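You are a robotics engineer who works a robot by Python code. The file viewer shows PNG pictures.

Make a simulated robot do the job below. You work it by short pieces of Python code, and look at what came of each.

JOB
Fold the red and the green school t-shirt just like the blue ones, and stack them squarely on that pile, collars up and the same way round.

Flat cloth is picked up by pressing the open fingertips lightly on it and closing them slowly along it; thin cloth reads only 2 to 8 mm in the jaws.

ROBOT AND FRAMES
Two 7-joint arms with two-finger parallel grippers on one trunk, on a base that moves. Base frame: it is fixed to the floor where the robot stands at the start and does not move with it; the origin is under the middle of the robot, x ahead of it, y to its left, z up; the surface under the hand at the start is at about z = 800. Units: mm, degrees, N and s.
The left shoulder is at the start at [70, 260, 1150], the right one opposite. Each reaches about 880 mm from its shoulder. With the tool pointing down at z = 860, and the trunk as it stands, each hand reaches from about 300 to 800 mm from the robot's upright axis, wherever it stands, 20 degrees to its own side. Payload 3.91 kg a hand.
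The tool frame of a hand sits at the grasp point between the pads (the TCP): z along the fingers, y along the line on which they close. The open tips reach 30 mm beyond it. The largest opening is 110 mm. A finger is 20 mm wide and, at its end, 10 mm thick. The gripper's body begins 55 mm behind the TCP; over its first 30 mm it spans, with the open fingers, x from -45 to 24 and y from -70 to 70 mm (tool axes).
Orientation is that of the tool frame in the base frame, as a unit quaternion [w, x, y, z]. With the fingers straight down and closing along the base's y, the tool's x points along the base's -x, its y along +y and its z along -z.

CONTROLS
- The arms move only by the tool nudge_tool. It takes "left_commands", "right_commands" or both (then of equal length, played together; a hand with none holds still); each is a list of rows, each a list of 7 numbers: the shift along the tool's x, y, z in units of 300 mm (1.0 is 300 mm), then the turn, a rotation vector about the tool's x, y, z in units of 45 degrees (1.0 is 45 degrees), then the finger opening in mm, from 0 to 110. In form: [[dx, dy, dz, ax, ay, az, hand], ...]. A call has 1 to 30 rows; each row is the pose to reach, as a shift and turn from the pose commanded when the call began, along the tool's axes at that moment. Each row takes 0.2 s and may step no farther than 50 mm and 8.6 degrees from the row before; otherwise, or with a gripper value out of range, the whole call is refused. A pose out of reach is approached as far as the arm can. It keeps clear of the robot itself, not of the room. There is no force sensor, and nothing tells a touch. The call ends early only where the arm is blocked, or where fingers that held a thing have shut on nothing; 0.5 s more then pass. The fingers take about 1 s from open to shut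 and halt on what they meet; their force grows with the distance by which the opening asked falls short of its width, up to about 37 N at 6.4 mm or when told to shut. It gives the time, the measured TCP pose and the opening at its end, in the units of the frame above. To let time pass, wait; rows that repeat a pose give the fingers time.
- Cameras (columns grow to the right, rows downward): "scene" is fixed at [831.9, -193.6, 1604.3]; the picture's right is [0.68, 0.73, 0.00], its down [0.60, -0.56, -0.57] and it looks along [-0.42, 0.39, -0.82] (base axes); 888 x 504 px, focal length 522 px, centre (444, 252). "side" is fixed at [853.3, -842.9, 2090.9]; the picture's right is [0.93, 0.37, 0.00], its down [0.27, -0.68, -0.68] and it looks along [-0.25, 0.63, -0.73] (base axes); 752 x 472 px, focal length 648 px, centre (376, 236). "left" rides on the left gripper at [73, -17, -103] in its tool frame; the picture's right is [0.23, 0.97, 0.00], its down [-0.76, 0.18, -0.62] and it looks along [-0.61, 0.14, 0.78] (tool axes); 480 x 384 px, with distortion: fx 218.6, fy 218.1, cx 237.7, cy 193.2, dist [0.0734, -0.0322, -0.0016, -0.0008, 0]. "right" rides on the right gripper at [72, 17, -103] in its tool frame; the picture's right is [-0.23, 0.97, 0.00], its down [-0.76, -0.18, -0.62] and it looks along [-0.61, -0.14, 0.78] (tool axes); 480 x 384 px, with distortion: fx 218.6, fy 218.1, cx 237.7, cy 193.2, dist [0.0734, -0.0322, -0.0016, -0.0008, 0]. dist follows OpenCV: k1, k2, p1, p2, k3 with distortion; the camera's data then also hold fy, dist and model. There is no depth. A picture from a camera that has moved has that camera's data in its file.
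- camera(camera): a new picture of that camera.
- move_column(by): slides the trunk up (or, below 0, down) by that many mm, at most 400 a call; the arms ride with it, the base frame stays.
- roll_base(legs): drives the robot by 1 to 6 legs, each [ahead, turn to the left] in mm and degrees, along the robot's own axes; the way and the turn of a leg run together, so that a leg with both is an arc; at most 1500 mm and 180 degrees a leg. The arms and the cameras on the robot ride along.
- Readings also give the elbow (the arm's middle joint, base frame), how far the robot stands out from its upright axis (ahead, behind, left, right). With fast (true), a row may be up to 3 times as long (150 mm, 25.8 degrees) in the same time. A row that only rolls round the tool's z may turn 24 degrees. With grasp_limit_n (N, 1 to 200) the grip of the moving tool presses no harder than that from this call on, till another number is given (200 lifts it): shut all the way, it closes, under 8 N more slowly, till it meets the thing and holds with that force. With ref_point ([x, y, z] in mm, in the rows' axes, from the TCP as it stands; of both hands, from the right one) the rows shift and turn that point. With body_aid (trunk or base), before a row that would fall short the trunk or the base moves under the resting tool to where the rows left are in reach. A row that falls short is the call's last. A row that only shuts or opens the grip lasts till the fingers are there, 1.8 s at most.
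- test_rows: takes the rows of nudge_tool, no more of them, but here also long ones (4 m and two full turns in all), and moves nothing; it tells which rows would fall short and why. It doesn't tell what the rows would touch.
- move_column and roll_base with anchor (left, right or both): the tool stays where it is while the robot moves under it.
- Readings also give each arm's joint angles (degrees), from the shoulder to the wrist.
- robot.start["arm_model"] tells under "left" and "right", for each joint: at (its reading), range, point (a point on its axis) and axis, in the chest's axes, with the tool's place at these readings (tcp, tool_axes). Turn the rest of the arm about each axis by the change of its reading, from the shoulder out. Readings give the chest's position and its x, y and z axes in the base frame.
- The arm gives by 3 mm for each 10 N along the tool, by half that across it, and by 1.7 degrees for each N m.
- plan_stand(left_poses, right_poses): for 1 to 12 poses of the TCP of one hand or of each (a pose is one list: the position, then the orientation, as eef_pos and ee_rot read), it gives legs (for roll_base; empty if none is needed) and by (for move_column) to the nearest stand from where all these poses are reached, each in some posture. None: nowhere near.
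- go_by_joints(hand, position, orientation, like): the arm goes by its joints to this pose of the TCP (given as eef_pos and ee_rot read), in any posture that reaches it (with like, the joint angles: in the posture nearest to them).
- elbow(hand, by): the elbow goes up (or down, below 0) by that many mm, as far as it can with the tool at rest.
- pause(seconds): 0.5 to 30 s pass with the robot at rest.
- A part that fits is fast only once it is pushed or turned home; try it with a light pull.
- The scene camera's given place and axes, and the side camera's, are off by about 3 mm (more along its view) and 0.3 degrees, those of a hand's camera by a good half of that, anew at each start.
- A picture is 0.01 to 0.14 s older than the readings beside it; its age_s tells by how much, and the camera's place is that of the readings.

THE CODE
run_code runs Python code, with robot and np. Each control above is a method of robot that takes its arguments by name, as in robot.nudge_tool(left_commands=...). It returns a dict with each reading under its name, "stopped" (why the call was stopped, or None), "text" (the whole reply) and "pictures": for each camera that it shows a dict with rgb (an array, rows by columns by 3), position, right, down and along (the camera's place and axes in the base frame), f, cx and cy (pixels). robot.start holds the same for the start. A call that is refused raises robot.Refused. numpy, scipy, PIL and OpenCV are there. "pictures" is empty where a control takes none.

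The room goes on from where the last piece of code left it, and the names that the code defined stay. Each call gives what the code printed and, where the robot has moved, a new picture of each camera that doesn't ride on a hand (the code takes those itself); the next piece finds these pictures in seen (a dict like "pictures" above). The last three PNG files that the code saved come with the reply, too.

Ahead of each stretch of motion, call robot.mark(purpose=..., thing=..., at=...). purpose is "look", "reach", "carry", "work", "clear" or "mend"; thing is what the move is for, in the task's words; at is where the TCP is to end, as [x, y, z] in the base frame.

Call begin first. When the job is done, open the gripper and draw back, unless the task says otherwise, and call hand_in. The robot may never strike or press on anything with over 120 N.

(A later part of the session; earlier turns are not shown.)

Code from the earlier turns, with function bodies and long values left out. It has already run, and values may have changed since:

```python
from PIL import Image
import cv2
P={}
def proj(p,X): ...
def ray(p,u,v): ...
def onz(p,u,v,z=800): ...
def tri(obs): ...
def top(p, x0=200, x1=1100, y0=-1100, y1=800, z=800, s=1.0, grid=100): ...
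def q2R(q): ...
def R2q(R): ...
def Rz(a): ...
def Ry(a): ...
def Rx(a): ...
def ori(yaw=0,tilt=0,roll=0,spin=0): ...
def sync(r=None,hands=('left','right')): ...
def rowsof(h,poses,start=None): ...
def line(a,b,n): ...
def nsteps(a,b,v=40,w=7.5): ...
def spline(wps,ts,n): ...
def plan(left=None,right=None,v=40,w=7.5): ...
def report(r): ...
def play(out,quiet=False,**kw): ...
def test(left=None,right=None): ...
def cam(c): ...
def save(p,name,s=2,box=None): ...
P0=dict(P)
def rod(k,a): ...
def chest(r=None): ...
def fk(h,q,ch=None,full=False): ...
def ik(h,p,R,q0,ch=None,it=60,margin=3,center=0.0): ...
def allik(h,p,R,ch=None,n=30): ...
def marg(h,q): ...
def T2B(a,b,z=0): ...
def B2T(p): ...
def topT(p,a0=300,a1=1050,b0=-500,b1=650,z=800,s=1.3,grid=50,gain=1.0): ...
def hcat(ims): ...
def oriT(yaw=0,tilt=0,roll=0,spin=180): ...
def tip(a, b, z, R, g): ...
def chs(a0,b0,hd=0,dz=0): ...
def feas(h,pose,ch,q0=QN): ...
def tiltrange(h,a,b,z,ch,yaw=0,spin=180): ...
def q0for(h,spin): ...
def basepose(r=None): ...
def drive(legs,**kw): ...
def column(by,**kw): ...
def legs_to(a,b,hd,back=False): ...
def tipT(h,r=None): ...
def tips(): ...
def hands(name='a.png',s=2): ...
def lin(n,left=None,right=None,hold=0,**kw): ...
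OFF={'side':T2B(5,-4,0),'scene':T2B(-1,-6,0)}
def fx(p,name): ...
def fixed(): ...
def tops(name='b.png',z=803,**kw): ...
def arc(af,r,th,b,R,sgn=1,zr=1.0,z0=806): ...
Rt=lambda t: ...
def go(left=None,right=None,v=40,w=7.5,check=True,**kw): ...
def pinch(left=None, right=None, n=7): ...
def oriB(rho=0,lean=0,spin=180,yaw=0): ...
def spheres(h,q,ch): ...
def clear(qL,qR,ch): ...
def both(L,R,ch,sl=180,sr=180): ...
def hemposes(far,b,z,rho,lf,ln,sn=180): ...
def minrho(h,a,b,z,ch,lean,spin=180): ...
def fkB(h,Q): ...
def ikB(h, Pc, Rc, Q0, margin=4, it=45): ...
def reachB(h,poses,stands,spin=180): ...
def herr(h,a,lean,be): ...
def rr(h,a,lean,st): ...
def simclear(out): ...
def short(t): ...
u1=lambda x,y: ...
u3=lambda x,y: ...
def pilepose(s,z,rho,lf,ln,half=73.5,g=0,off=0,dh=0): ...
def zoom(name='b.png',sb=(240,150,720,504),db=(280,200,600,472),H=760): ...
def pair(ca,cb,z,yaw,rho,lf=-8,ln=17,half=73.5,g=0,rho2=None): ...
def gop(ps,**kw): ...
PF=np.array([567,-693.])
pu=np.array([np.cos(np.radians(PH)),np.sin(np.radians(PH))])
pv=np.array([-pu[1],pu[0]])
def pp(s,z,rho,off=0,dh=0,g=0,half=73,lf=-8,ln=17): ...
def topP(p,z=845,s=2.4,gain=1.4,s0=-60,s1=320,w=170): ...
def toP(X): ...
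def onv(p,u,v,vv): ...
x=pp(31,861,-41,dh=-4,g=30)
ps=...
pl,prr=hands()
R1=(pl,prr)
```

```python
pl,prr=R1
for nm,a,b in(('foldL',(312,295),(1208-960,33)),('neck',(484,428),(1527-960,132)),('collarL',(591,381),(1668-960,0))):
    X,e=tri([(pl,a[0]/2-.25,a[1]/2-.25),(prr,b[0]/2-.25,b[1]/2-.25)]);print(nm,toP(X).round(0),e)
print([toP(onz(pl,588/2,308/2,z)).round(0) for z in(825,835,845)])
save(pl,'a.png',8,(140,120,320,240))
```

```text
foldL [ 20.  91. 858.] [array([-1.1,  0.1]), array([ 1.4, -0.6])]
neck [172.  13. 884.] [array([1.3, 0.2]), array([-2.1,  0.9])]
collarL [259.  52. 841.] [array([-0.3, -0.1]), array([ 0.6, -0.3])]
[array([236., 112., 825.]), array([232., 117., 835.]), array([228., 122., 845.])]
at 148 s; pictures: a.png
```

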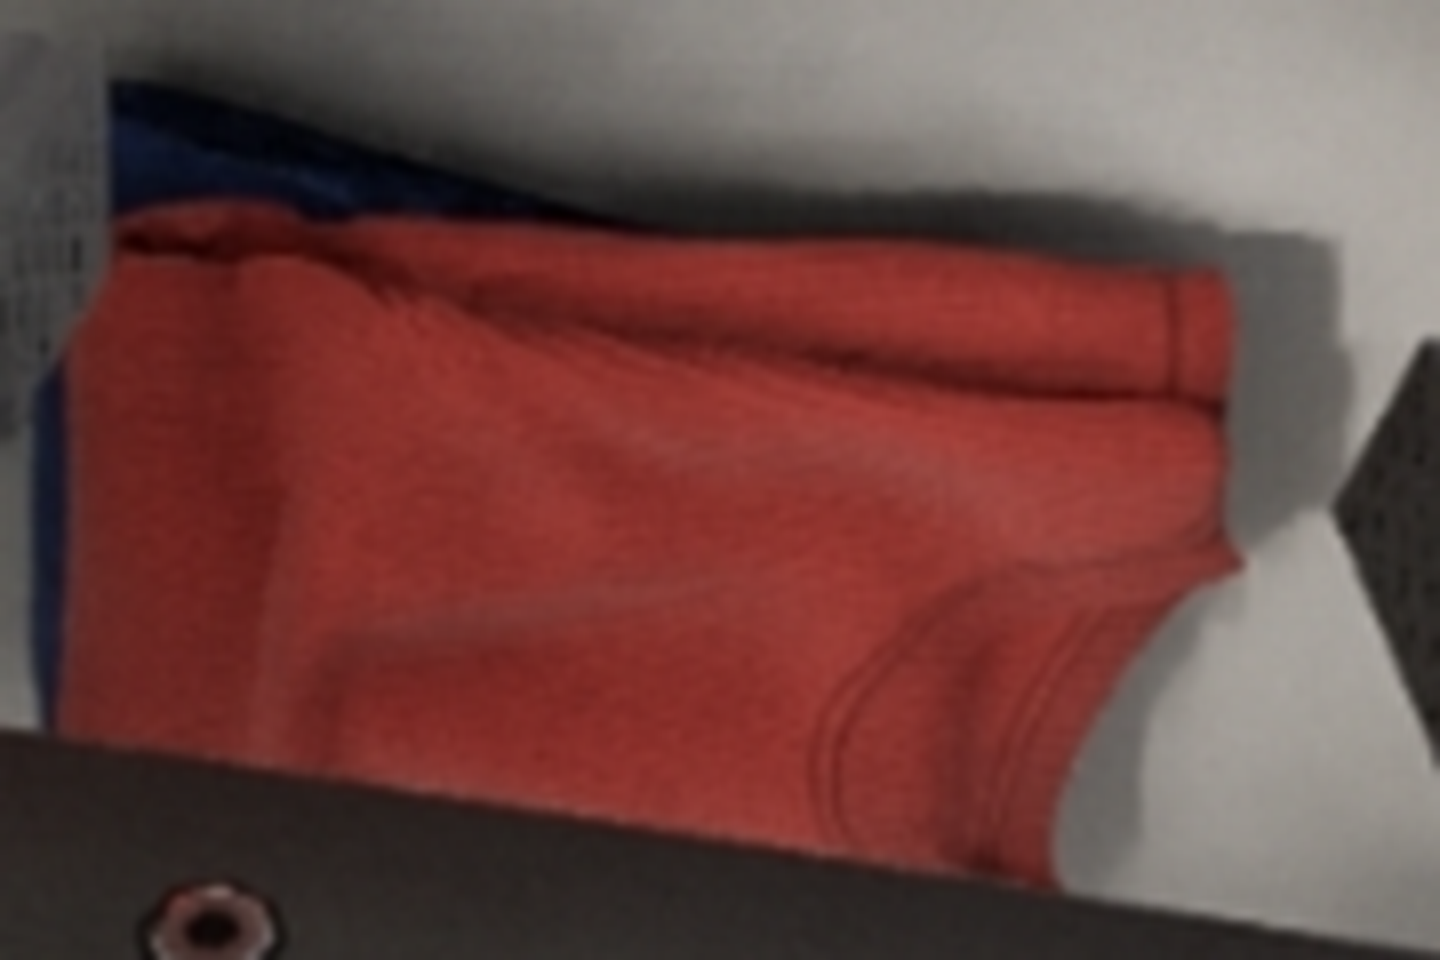

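```python
S,D=fx(P0['scene'],'scene'),fx(P0['side'],'side')
print('blue table corner',B2T(tri([(S,511,37),(D,325,98)])[0]).round(0),'leg foot',B2T(onz(S,571,97,0)).round(0))
def crop(p,box,H=640,gain=1.0):
    im=Image.fromarray(np.clip(p['rgb']*gain,0,255).astype(np.uint8)).crop(box);return im.resize((int(im.width*H/im.height),H),Image.LANCZOS)
hcat([crop(S,(545,145,675,265),800,1.3),crop(P0['left'],(250,25,420,190),800,1.4)]).save('a.png')
```

```text
blue table corner [185. 771. 800.] leg foot [  86. 1636.    0.]
at 148 s; pictures: a.png
```

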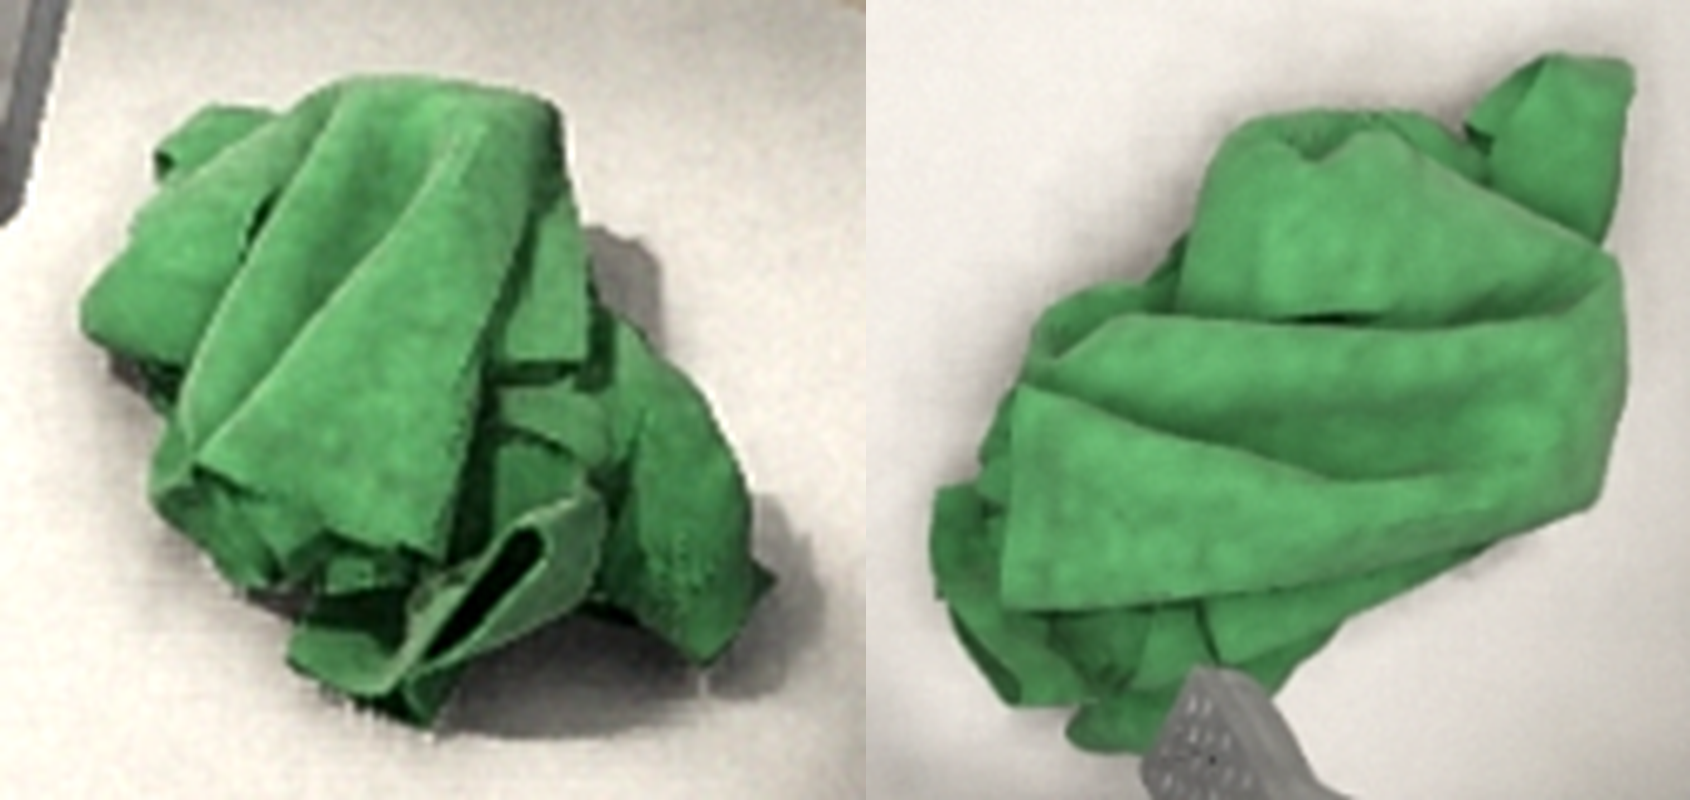

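```python
robot.mark(purpose='reach',thing='green t-shirt',at=T2B(670,300,930).tolist())
L=legs_to(130,60,0);print(L)
drive(L);tips();hands();zoom(sb=(400,100,760,400),db=(330,110,600,330))
```

```text
[[0, np.float64(111.73266895567633)], [np.float64(591.8910941440538), 0], [0, np.float64(-93.03266895567631)]]
t=160.4 stopped=None
  left [ 630.8  377.1 1049.4] err [0. 0. 0.] 0.0deg w=109.9 q=[101, 20, -114, 93, -70, 9, 76]
  right [ 681.9  170.5 1049.3] err [0. 0. 0.] 0.0deg w=109.5 q=[99, 5, -112, 81, -66, 13, -105]
  base [139.8  75.1  -0.6] [125.2, 104.7, 1336.9]
  tips [[692.9, 245.0, 1019.4], [701.9, 35.0, 1019.4]]
at 160 s; pictures: scene, side, a.png, b.png
```

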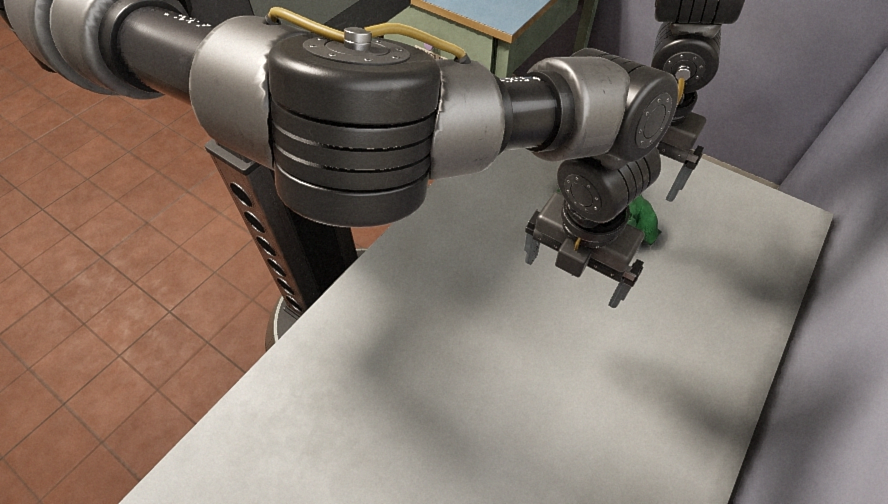

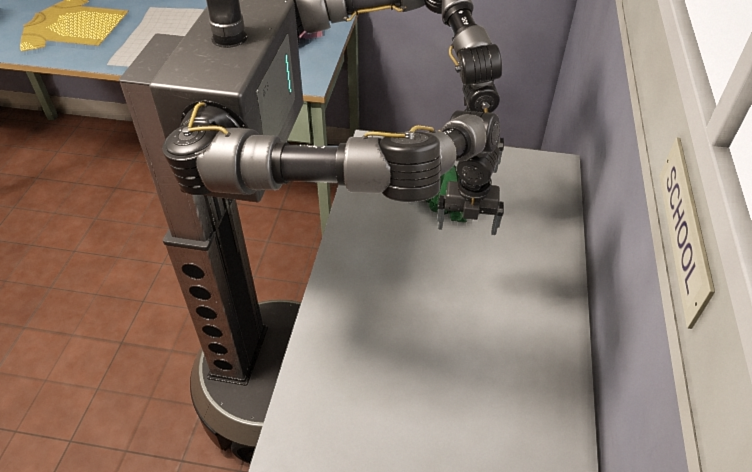

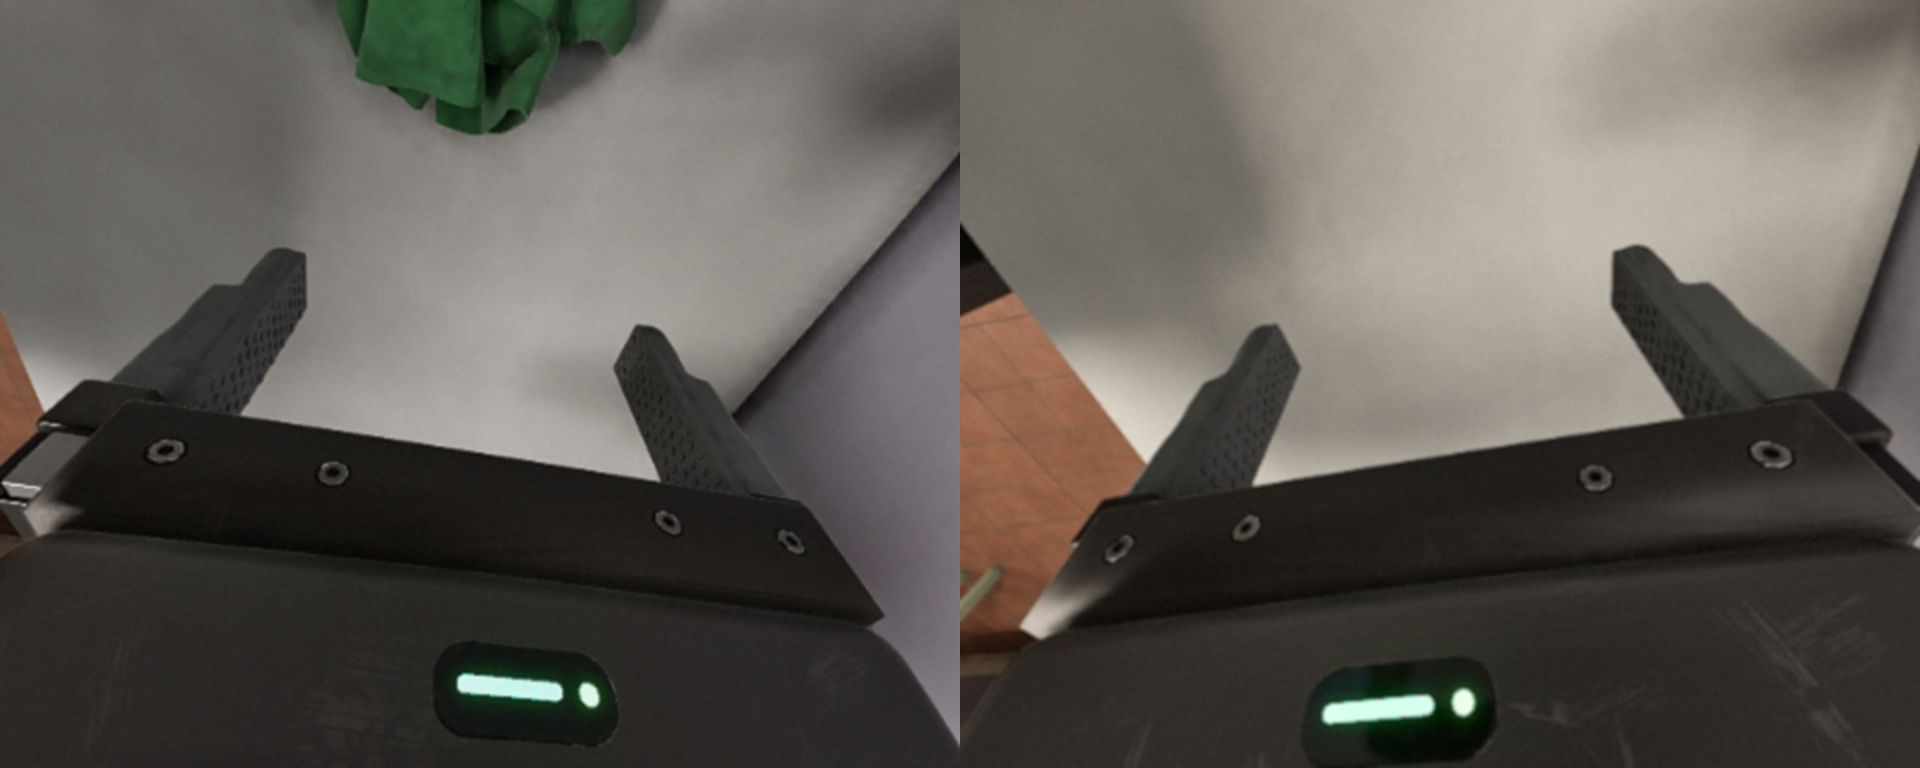

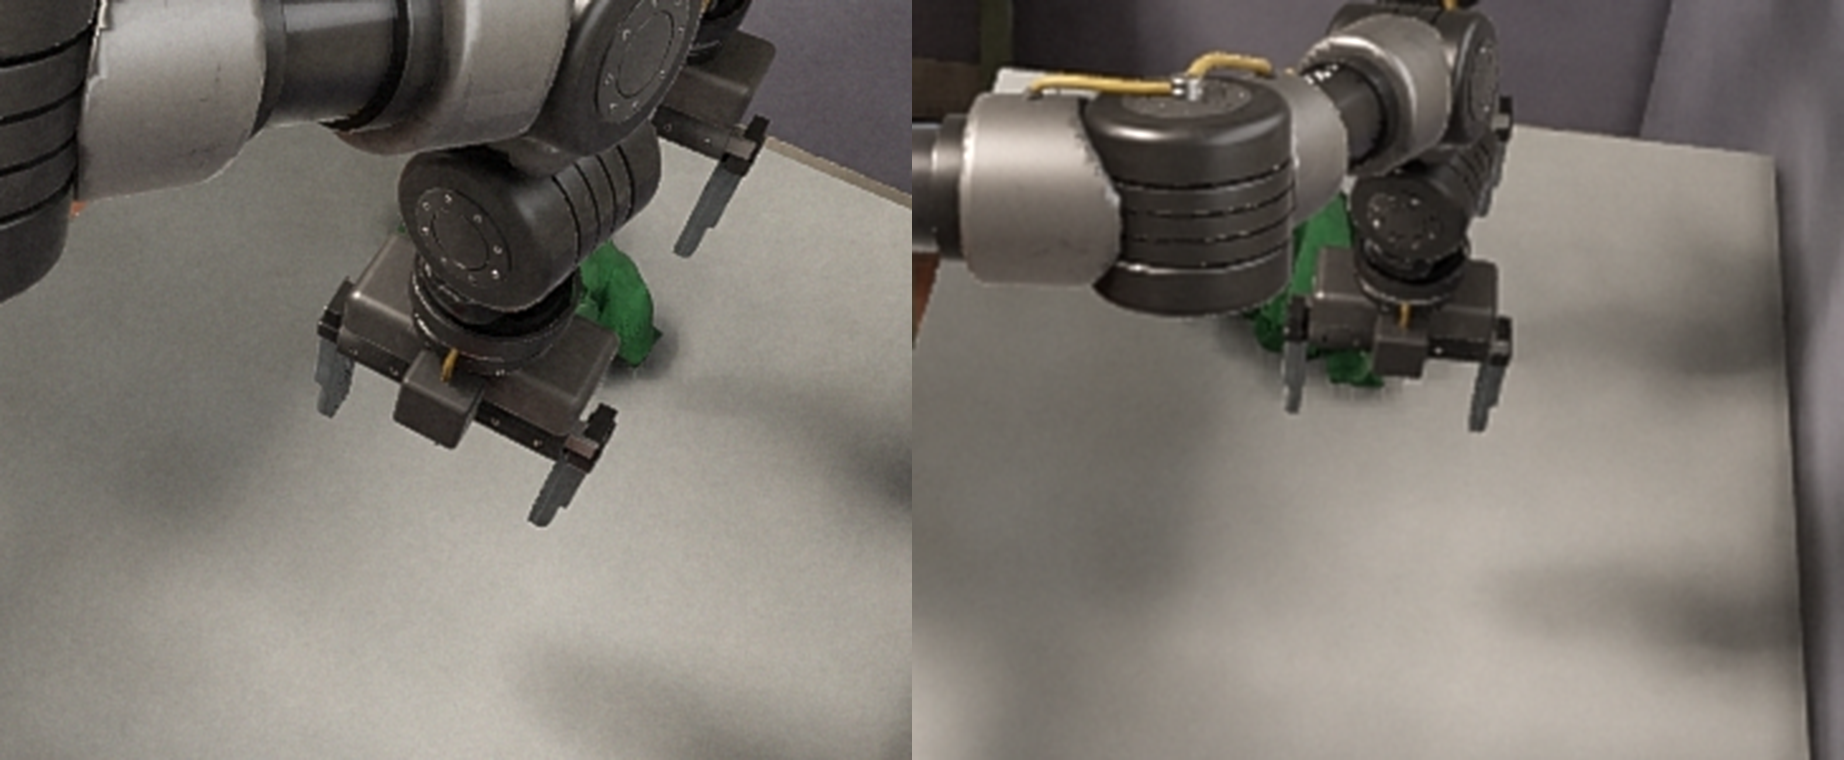

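```python
G1=P['left']
for nm,o in(('corner',[(G1,238.8,53.8),(P0['left'],277.5,149.5),(S,611.3,228.2)]),('edge2',[(G1,177.8,38),(P0['left'],282,104.5),(S,574.5,215)])):
    X,e=tri(o);print(nm,B2T(X).round(0),e)
Lw=[tip(650,380,960,oriT(0,-5,-8,-90),60)]
Rw=[tip(470,-260,1000,oriT(0,0,0,-100),60)]
go(Lw,Rw);tips();G2,_=hands();zoom(sb=(400,100,760,400),db=(330,110,600,330))
crop(G2,(100,0,380,230),1000,1.6).save('c.png')
```

```text
corner [684. 285. 854.] [array([ 0.1, -0.4]), array([0.6, 1.2]), array([-1.3,  0.4])]
edge2 [615. 280. 850.] [array([ 0.1, -0.7]), array([-0.5,  0.3]), array([-0.2, -0.1])]
t=163.6 stopped=None
  left [563.3 503.5 990.9] err [-0.5 -2.1  1.3] 0.2deg w=59.8 q=[96, 42, -118, 98, -61, 10, 56]
  right [ 511.7 -163.9 1029.5] err [-0.4 -1.9 -0.5] 0.2deg w=59.5 q=[102, 56, -120, 143, -72, -11, -86]
  tips [[649.2, 378.1, 961.3], [469.1, -261.8, 999.5]]
at 164 s; pictures: scene, side, a.png, b.png, c.png
```

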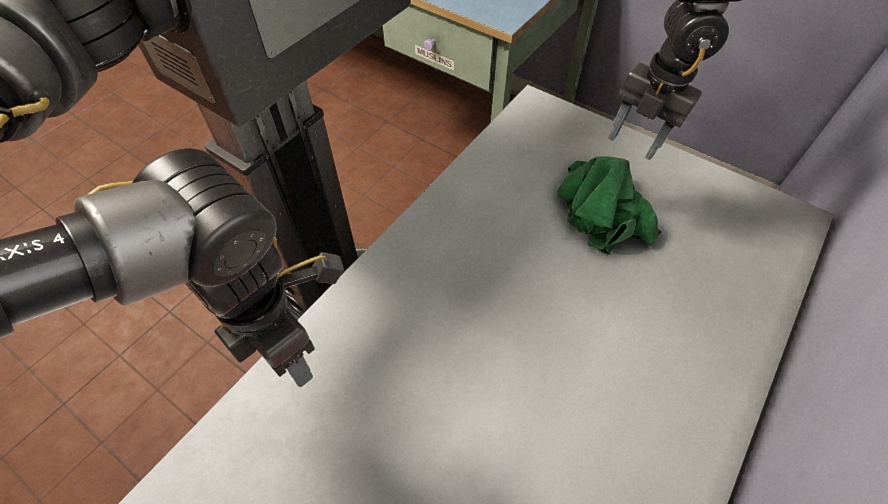

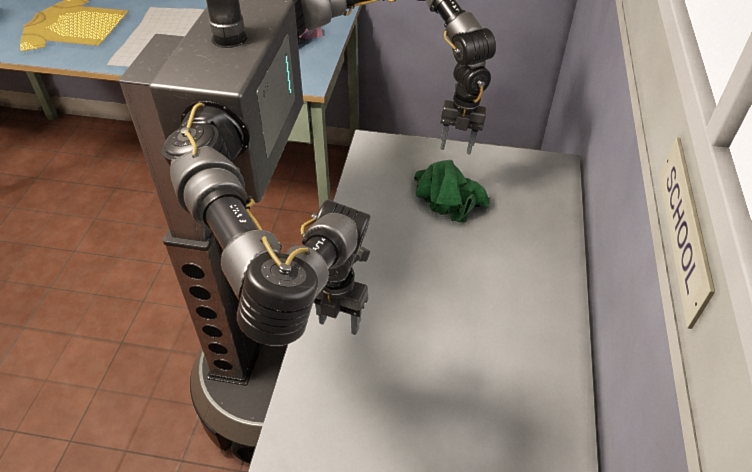

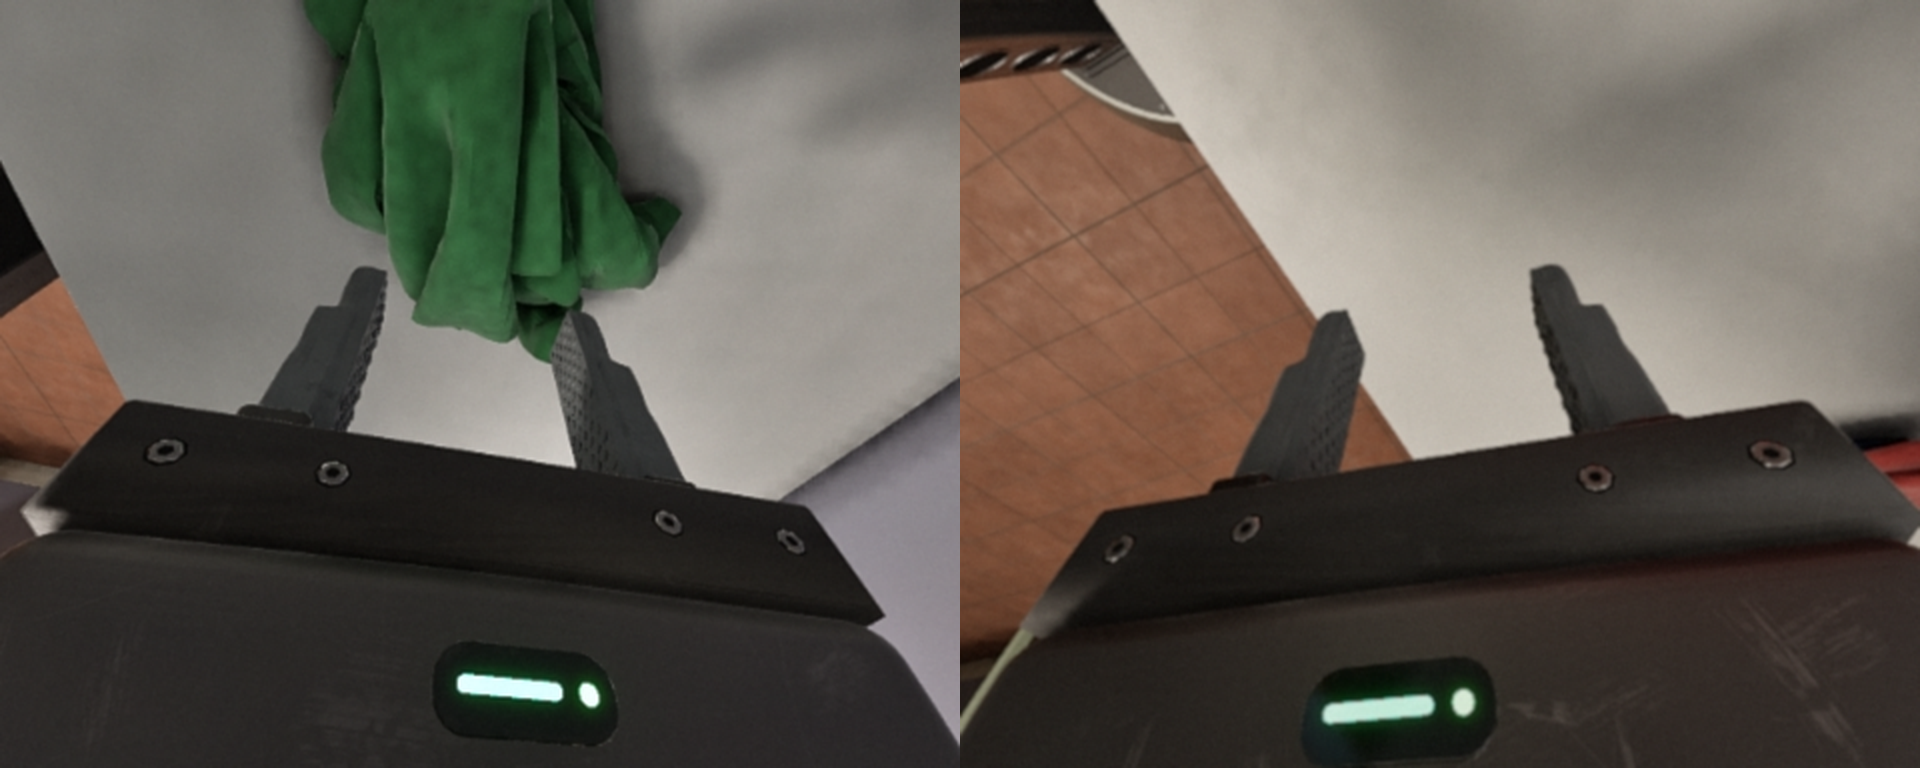

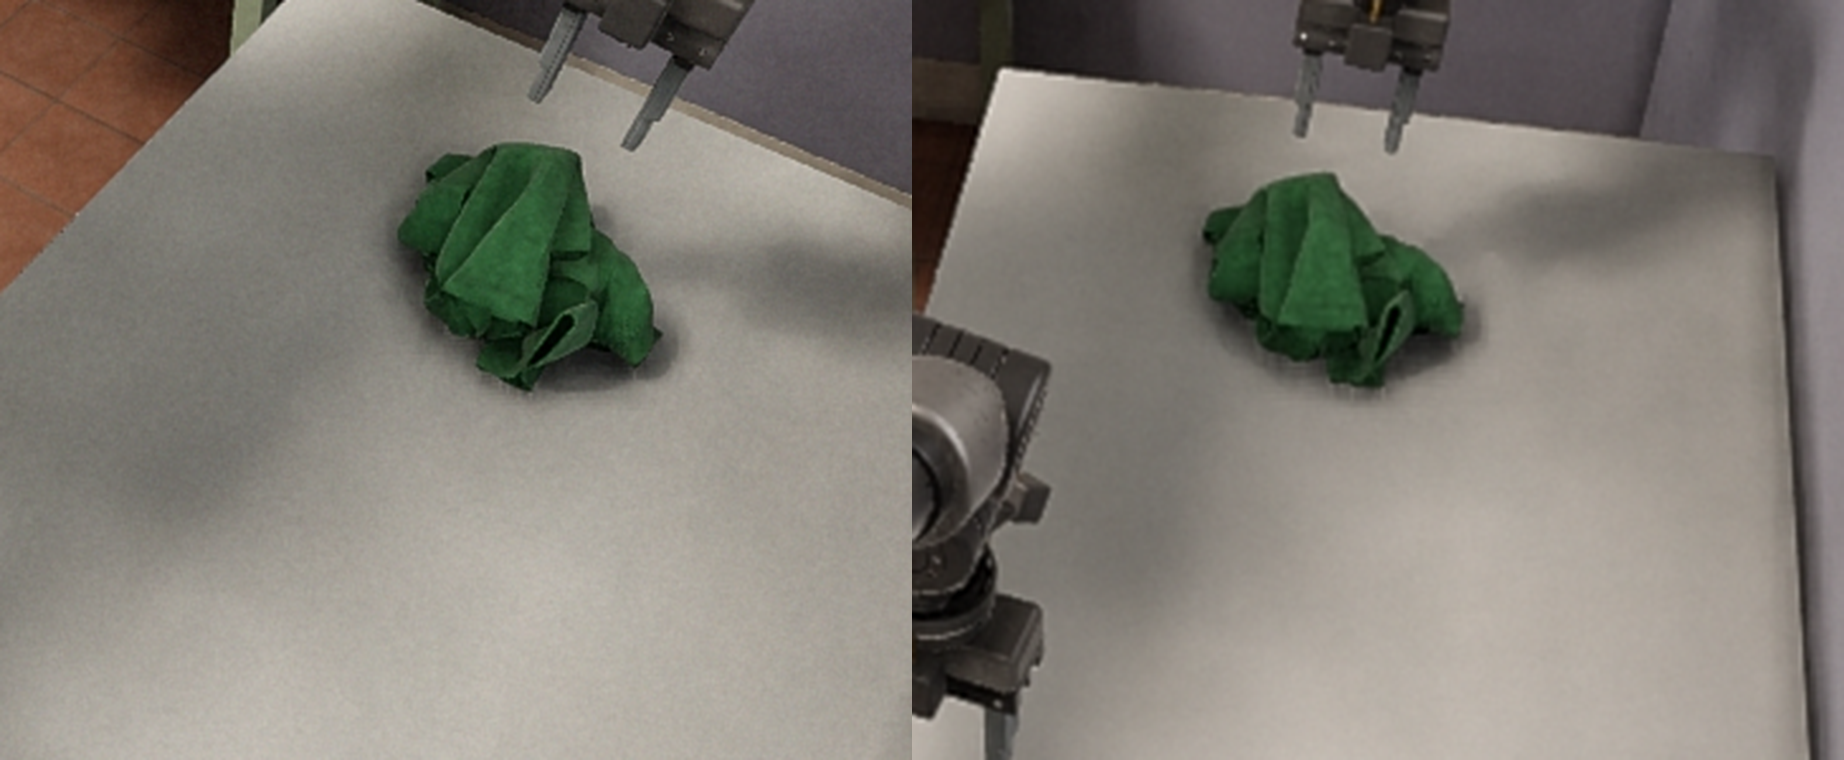

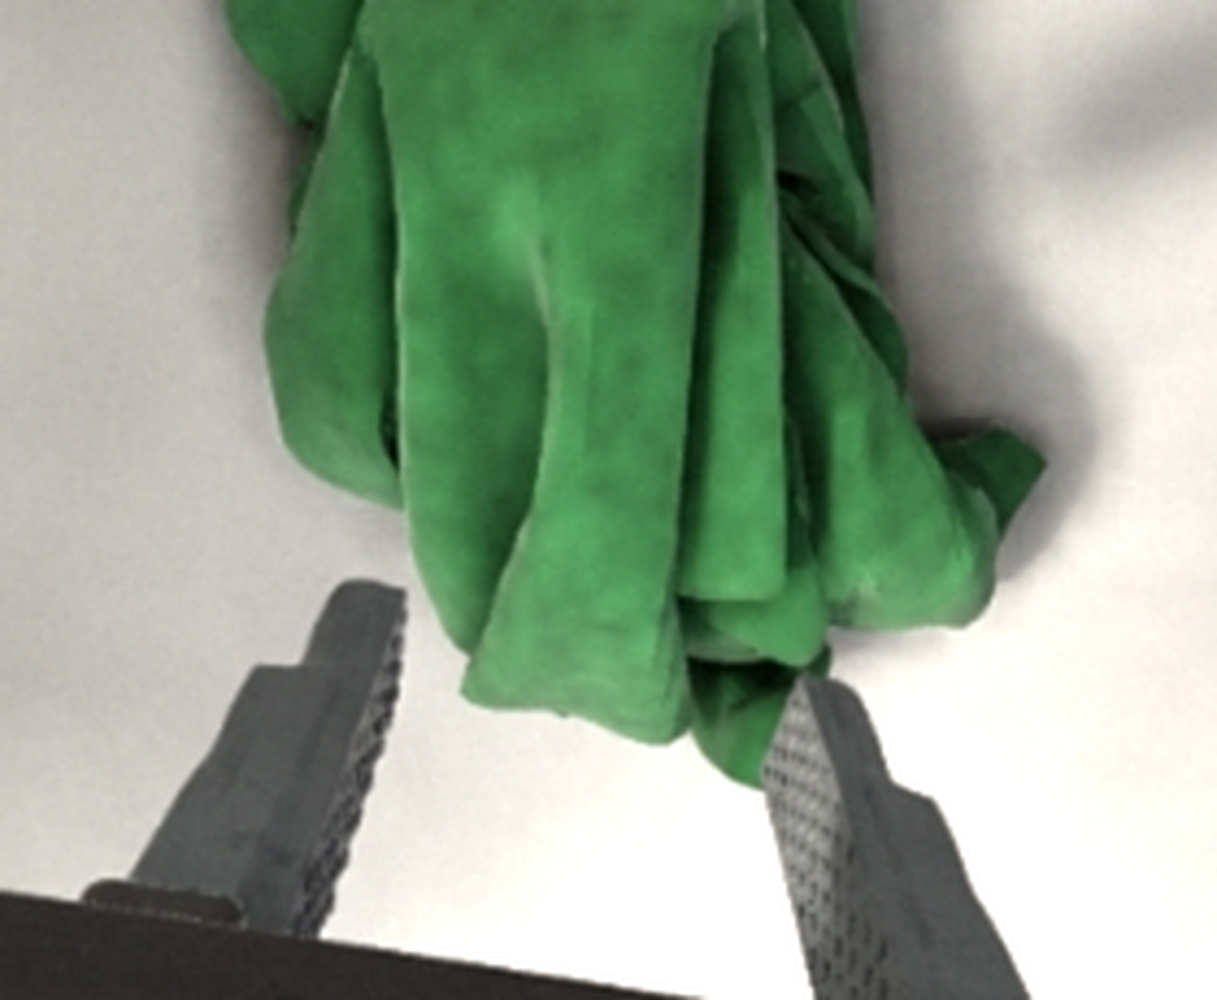

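```python
S,D=fixed()
for nm,o in(('flap corner',[(G2,279.3,137.5),(P0['left'],322,161),(S,633,199.3)]),('pleat',[(G2,255,170),(G1,238.8,53.8),(S,611.3,228.2)])):
    X,e=tri(o);print(nm,B2T(X).round(0),e)
# average several frames to cut the grain
def avg(c,n=6):
    ps=[cam(c) for _ in range(n)];p=dict(ps[0]);p['rgb']=np.mean([q['rgb'] for q in ps],0).astype(np.float32);return fx(p,c) if c in OFF else p
def enh(p,box,H=800,gamma=.75,sh=1.0):
    a=np.array(p['rgb'],np.float32)[box[1]:box[3],box[0]:box[2]]
    a=cv2.resize(a,(int(a.shape[1]*H/a.shape[0]),H),interpolation=cv2.INTER_CUBIC);k=H/(box[3]-box[1])
    a=a+sh*(a-cv2.GaussianBlur(a,(0,0),1.3*k))
    return Image.fromarray((np.clip(a/210,0,1)**gamma*255).astype(np.uint8))
hcat([enh(avg('scene'),(550,148,670,260),850),enh(avg('left'),(170,40,345,190),850)]).save('a.png')
```

```text
flap corner [691. 353. 874.] [array([-0.1,  0.4]), array([1.2, 0.6]), array([-0.7,  0.8])]
pleat [684. 286. 854.] [array([0.9, 1. ]), array([ 0.3, -1.7]), array([-1.1,  0.2])]
at 164 s; pictures: a.png
```

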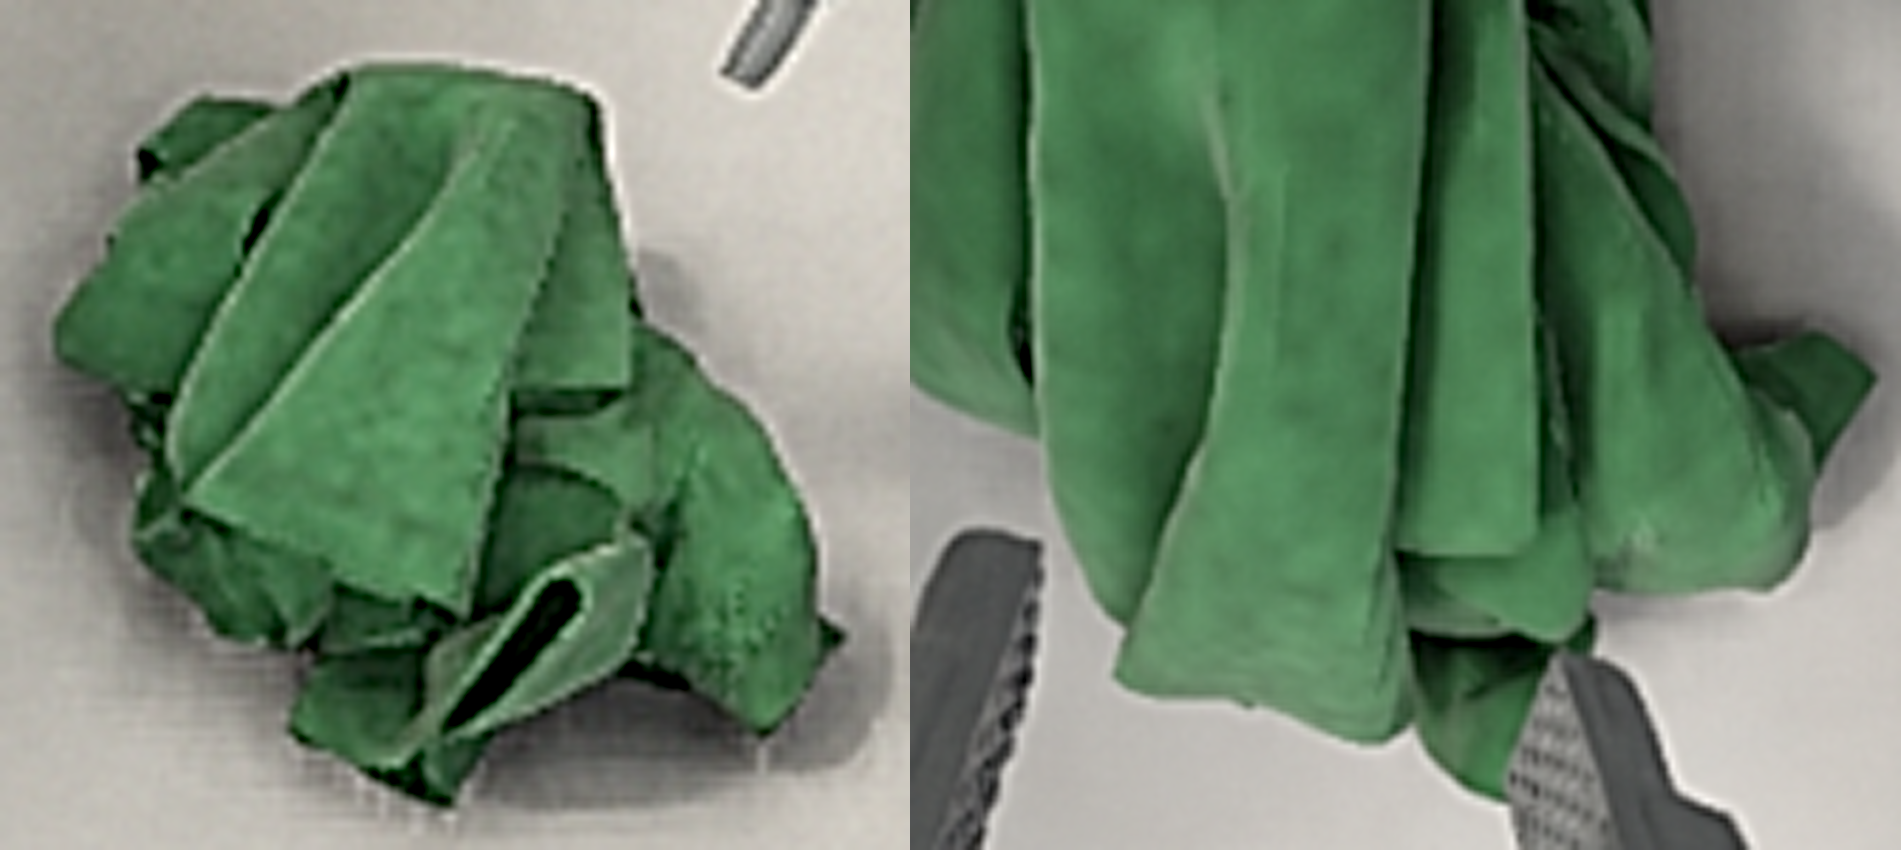

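```python
sync()
robot.mark(purpose='reach',thing='green t-shirt, hem corner',at=T2B(687,362,890).tolist())
go([tip(684,366,935,oriB(0,0,-150),40),tip(687,362,900,oriB(6,-4),36)],v=[35,20]);tips()
G3=avg('left');hcat([enh(G3,(100,0,380,230),850),enh(avg('scene'),(550,128,690,260),850)]).save('a.png')
```

```text
t=167.3 stopped=None
  left [604.9 488.5 929.5] err [ 0.3  0.5 -0.3] 0.4deg w=36.0 q=[92, 24, -128, 84, -60, 7, -29]
  right [ 511.6 -163.9 1029.6] err [-0.1  0.   0.1] 0.0deg w=59.5 q=[102, 56, -120, 143, -72, -11, -86]
  tips [[687.2, 362.5, 899.8], [469.0, -261.8, 999.6]]
at 167 s; pictures: scene, side, a.png
```

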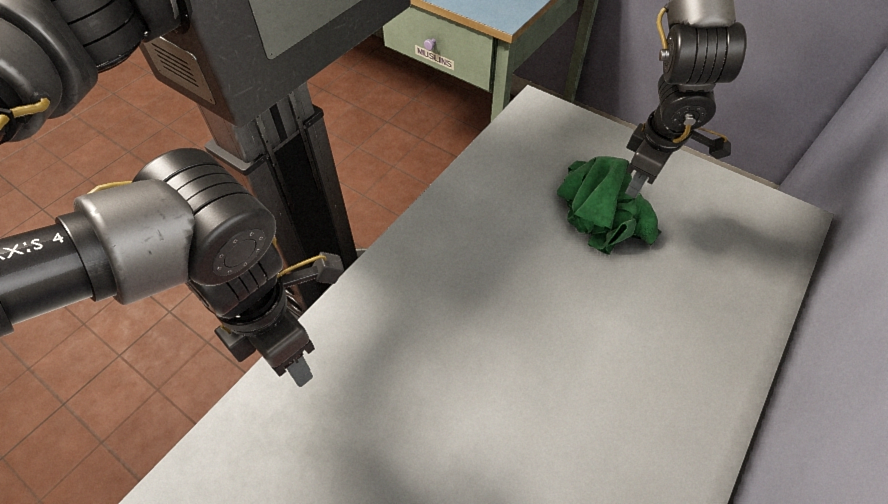

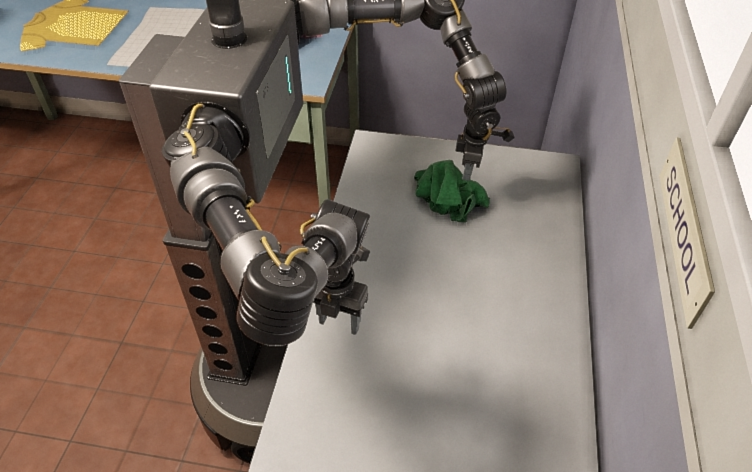

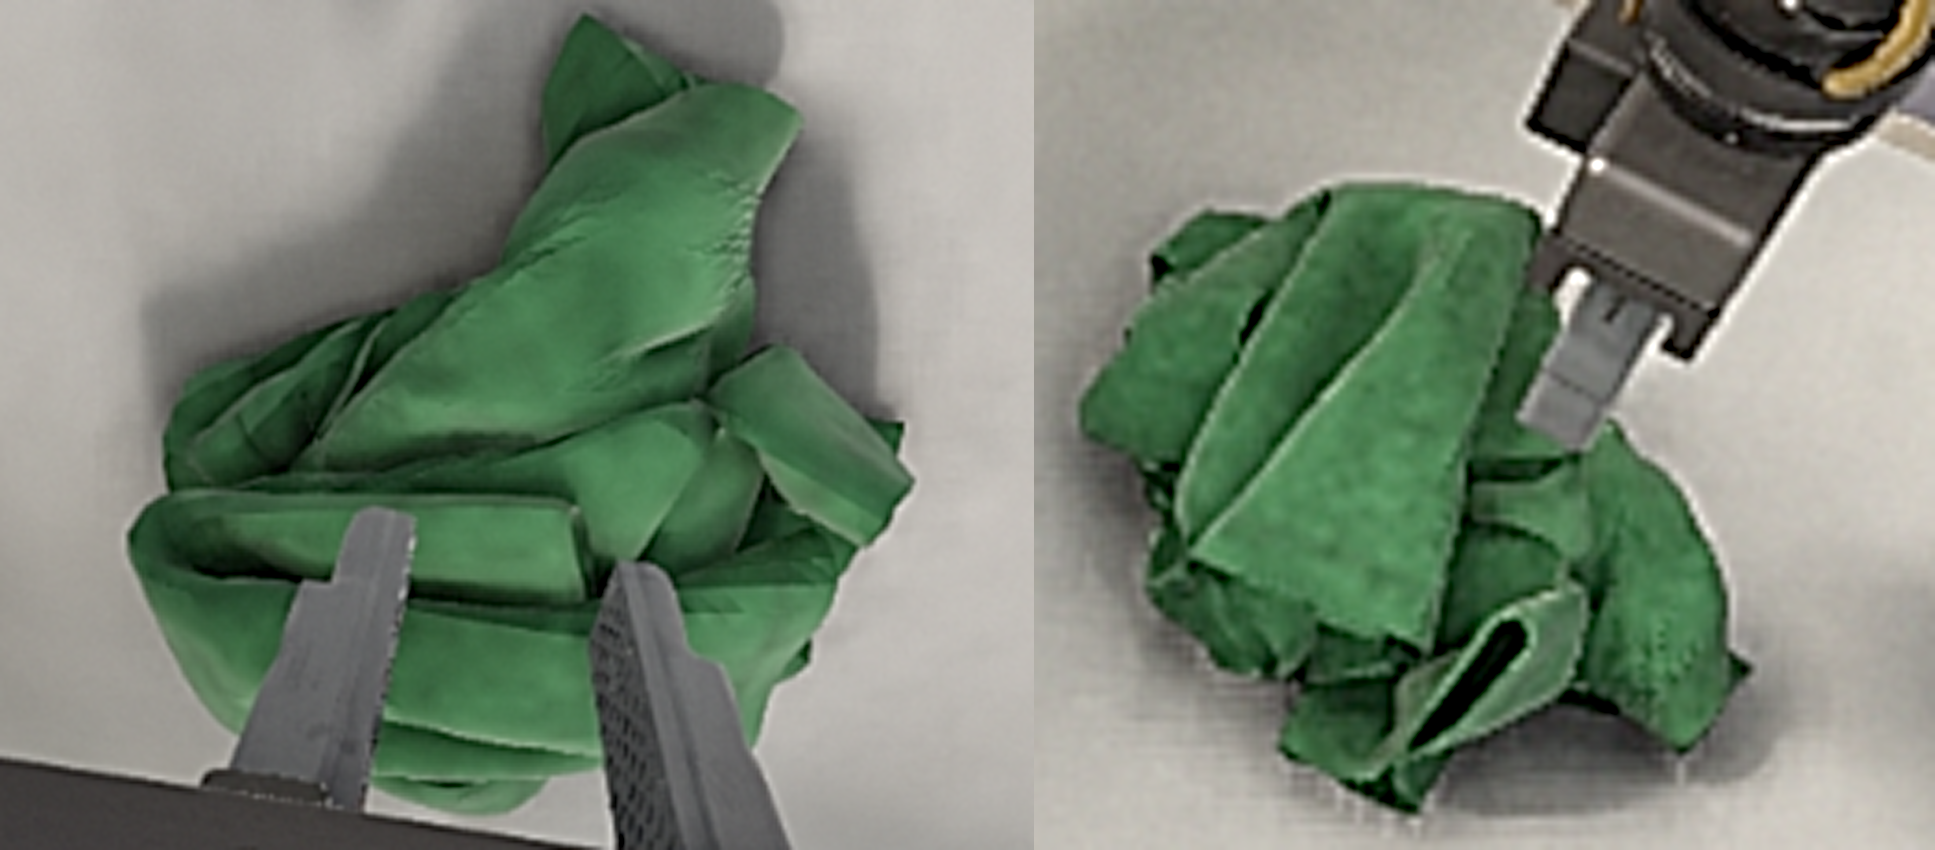

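```python
go([tip(686,361,859,oriB(6,-4),36)],v=14)
pinch(left=tip(686,372,857,oriB(6,-4),0),n=4);tips()
robot.mark(purpose='work',thing='green t-shirt: lift and spread it',at=T2B(660,300,1300).tolist())
go([tip(686,372,900,oriB(4,-4),0),tip(675,365,1010,oriB(0,0),0)],v=[20,35]);tips()
hcat([enh(avg('left',2),(80,0,400,230),800),enh(avg('scene',3),(520,60,760,280),800)]).save('a.png')
```

```text
t=168.4 stopped=None
  left [603.7 487.2 887.8] err [-0.1  0.4 -1. ] 0.4deg w=36.0 q=[86, 23, -125, 78, -60, 4, -33]
  right [ 511.7 -164.1 1030.2] err [ 0.  -0.2  0.7] 0.0deg w=59.5 q=[102, 56, -120, 143, -72, -11, -86]
t=170.4 stopped=None
  left [601.7 497.9 886.5] err [ 0.1  0.3 -0.3] 0.4deg w=3.1 q=[86, 24, -126, 78, -60, 4, -34]
  right [ 511.6 -164.  1030.2] err [-0.1 -0.1  0.7] 0.0deg w=59.5 q=[102, 56, -120, 143, -72, -11, -86]
  tips [[686.0, 372.3, 856.8], [469.0, -261.9, 1000.2]]
t=172.3 stopped=None
  left [ 589.9  492.1 1039.5] err [ 0.4  0.9 -0.5] 0.3deg w=3.1 q=[103, 36, -119, 100, -67, 7, -26]
  right [ 512.  -163.7 1030.1] err [0.3 0.2 0.6] 0.0deg w=59.5 q=[102, 56, -120, 143, -72, -11, -86]
  tips [[675.4, 365.9, 1009.5], [469.5, -261.7, 1000.1]]
at 173 s; pictures: scene, side, a.png
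```

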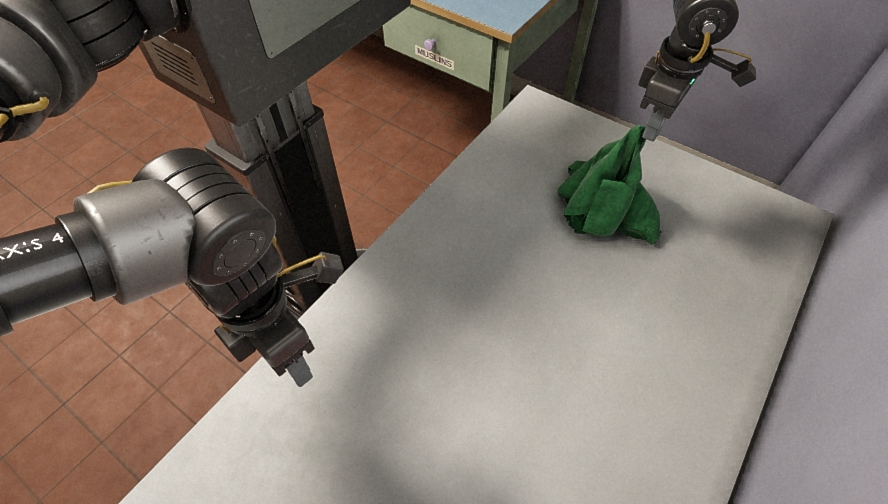

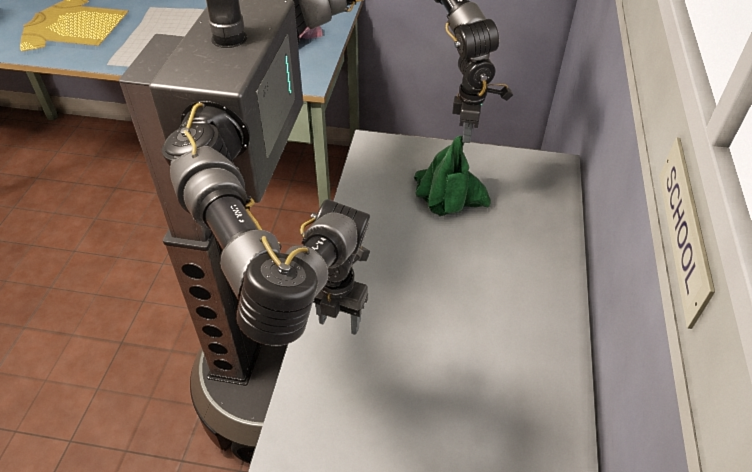

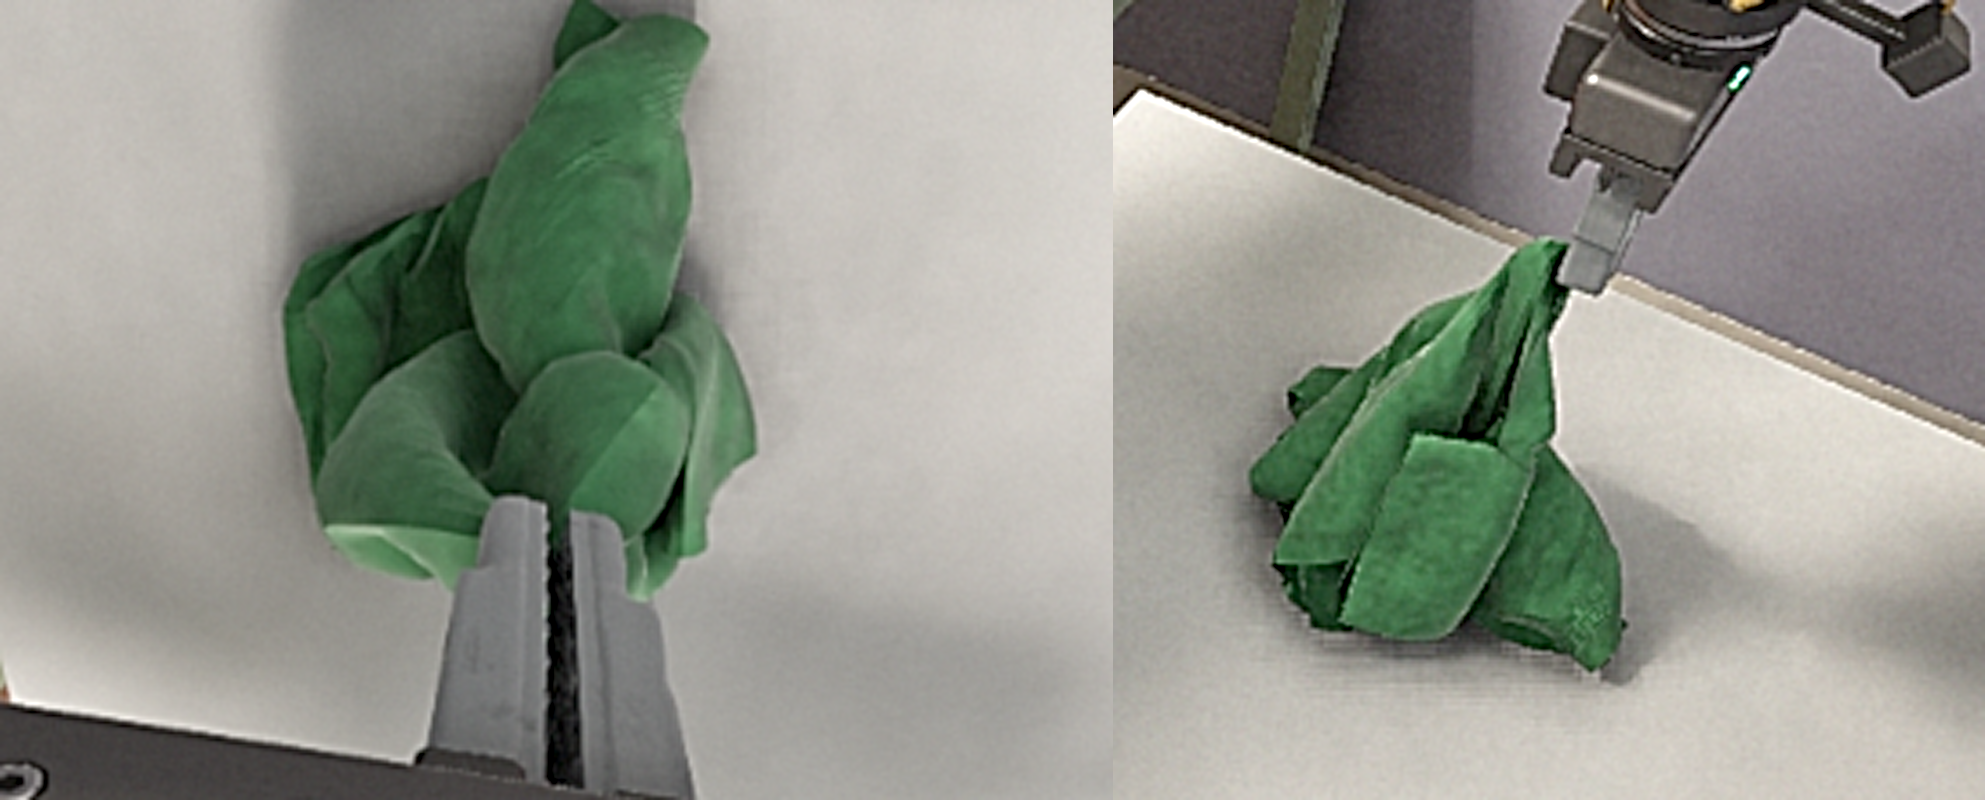

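```python
for rho,ln in((-25,20),(-35,20),(-40,30)):
    Lw=[tip(660,310,1200,oriB(rho/2,ln/2),0),tip(640,220,1380,oriB(rho,ln),0)]
    t=test(Lw);print(rho,ln,short(t))
    if 'every row' in t: break
go(Lw,v=40);tips()
hcat([enh(avg('scene',3),(400,0,800,380),900),enh(avg('side',3),(350,0,560,290),900)]).save('a.png')
```

```text
-25 20 ok
t=175.6 stopped=None
  left [ 573.   352.7 1405.9] err [1.5 0.9 0.4] 0.3deg w=3.1 q=[136, 39, -93, 113, -69, 26, 3]
  right [ 511.8 -163.9 1030.1] err [0.1 0.  0.6] 0.0deg w=59.5 q=[102, 56, -120, 143, -72, -11, -86]
  tips [[641.7, 220.7, 1380.3], [469.2, -261.8, 1000.1]]
at 179 s; pictures: scene, side, a.png
```

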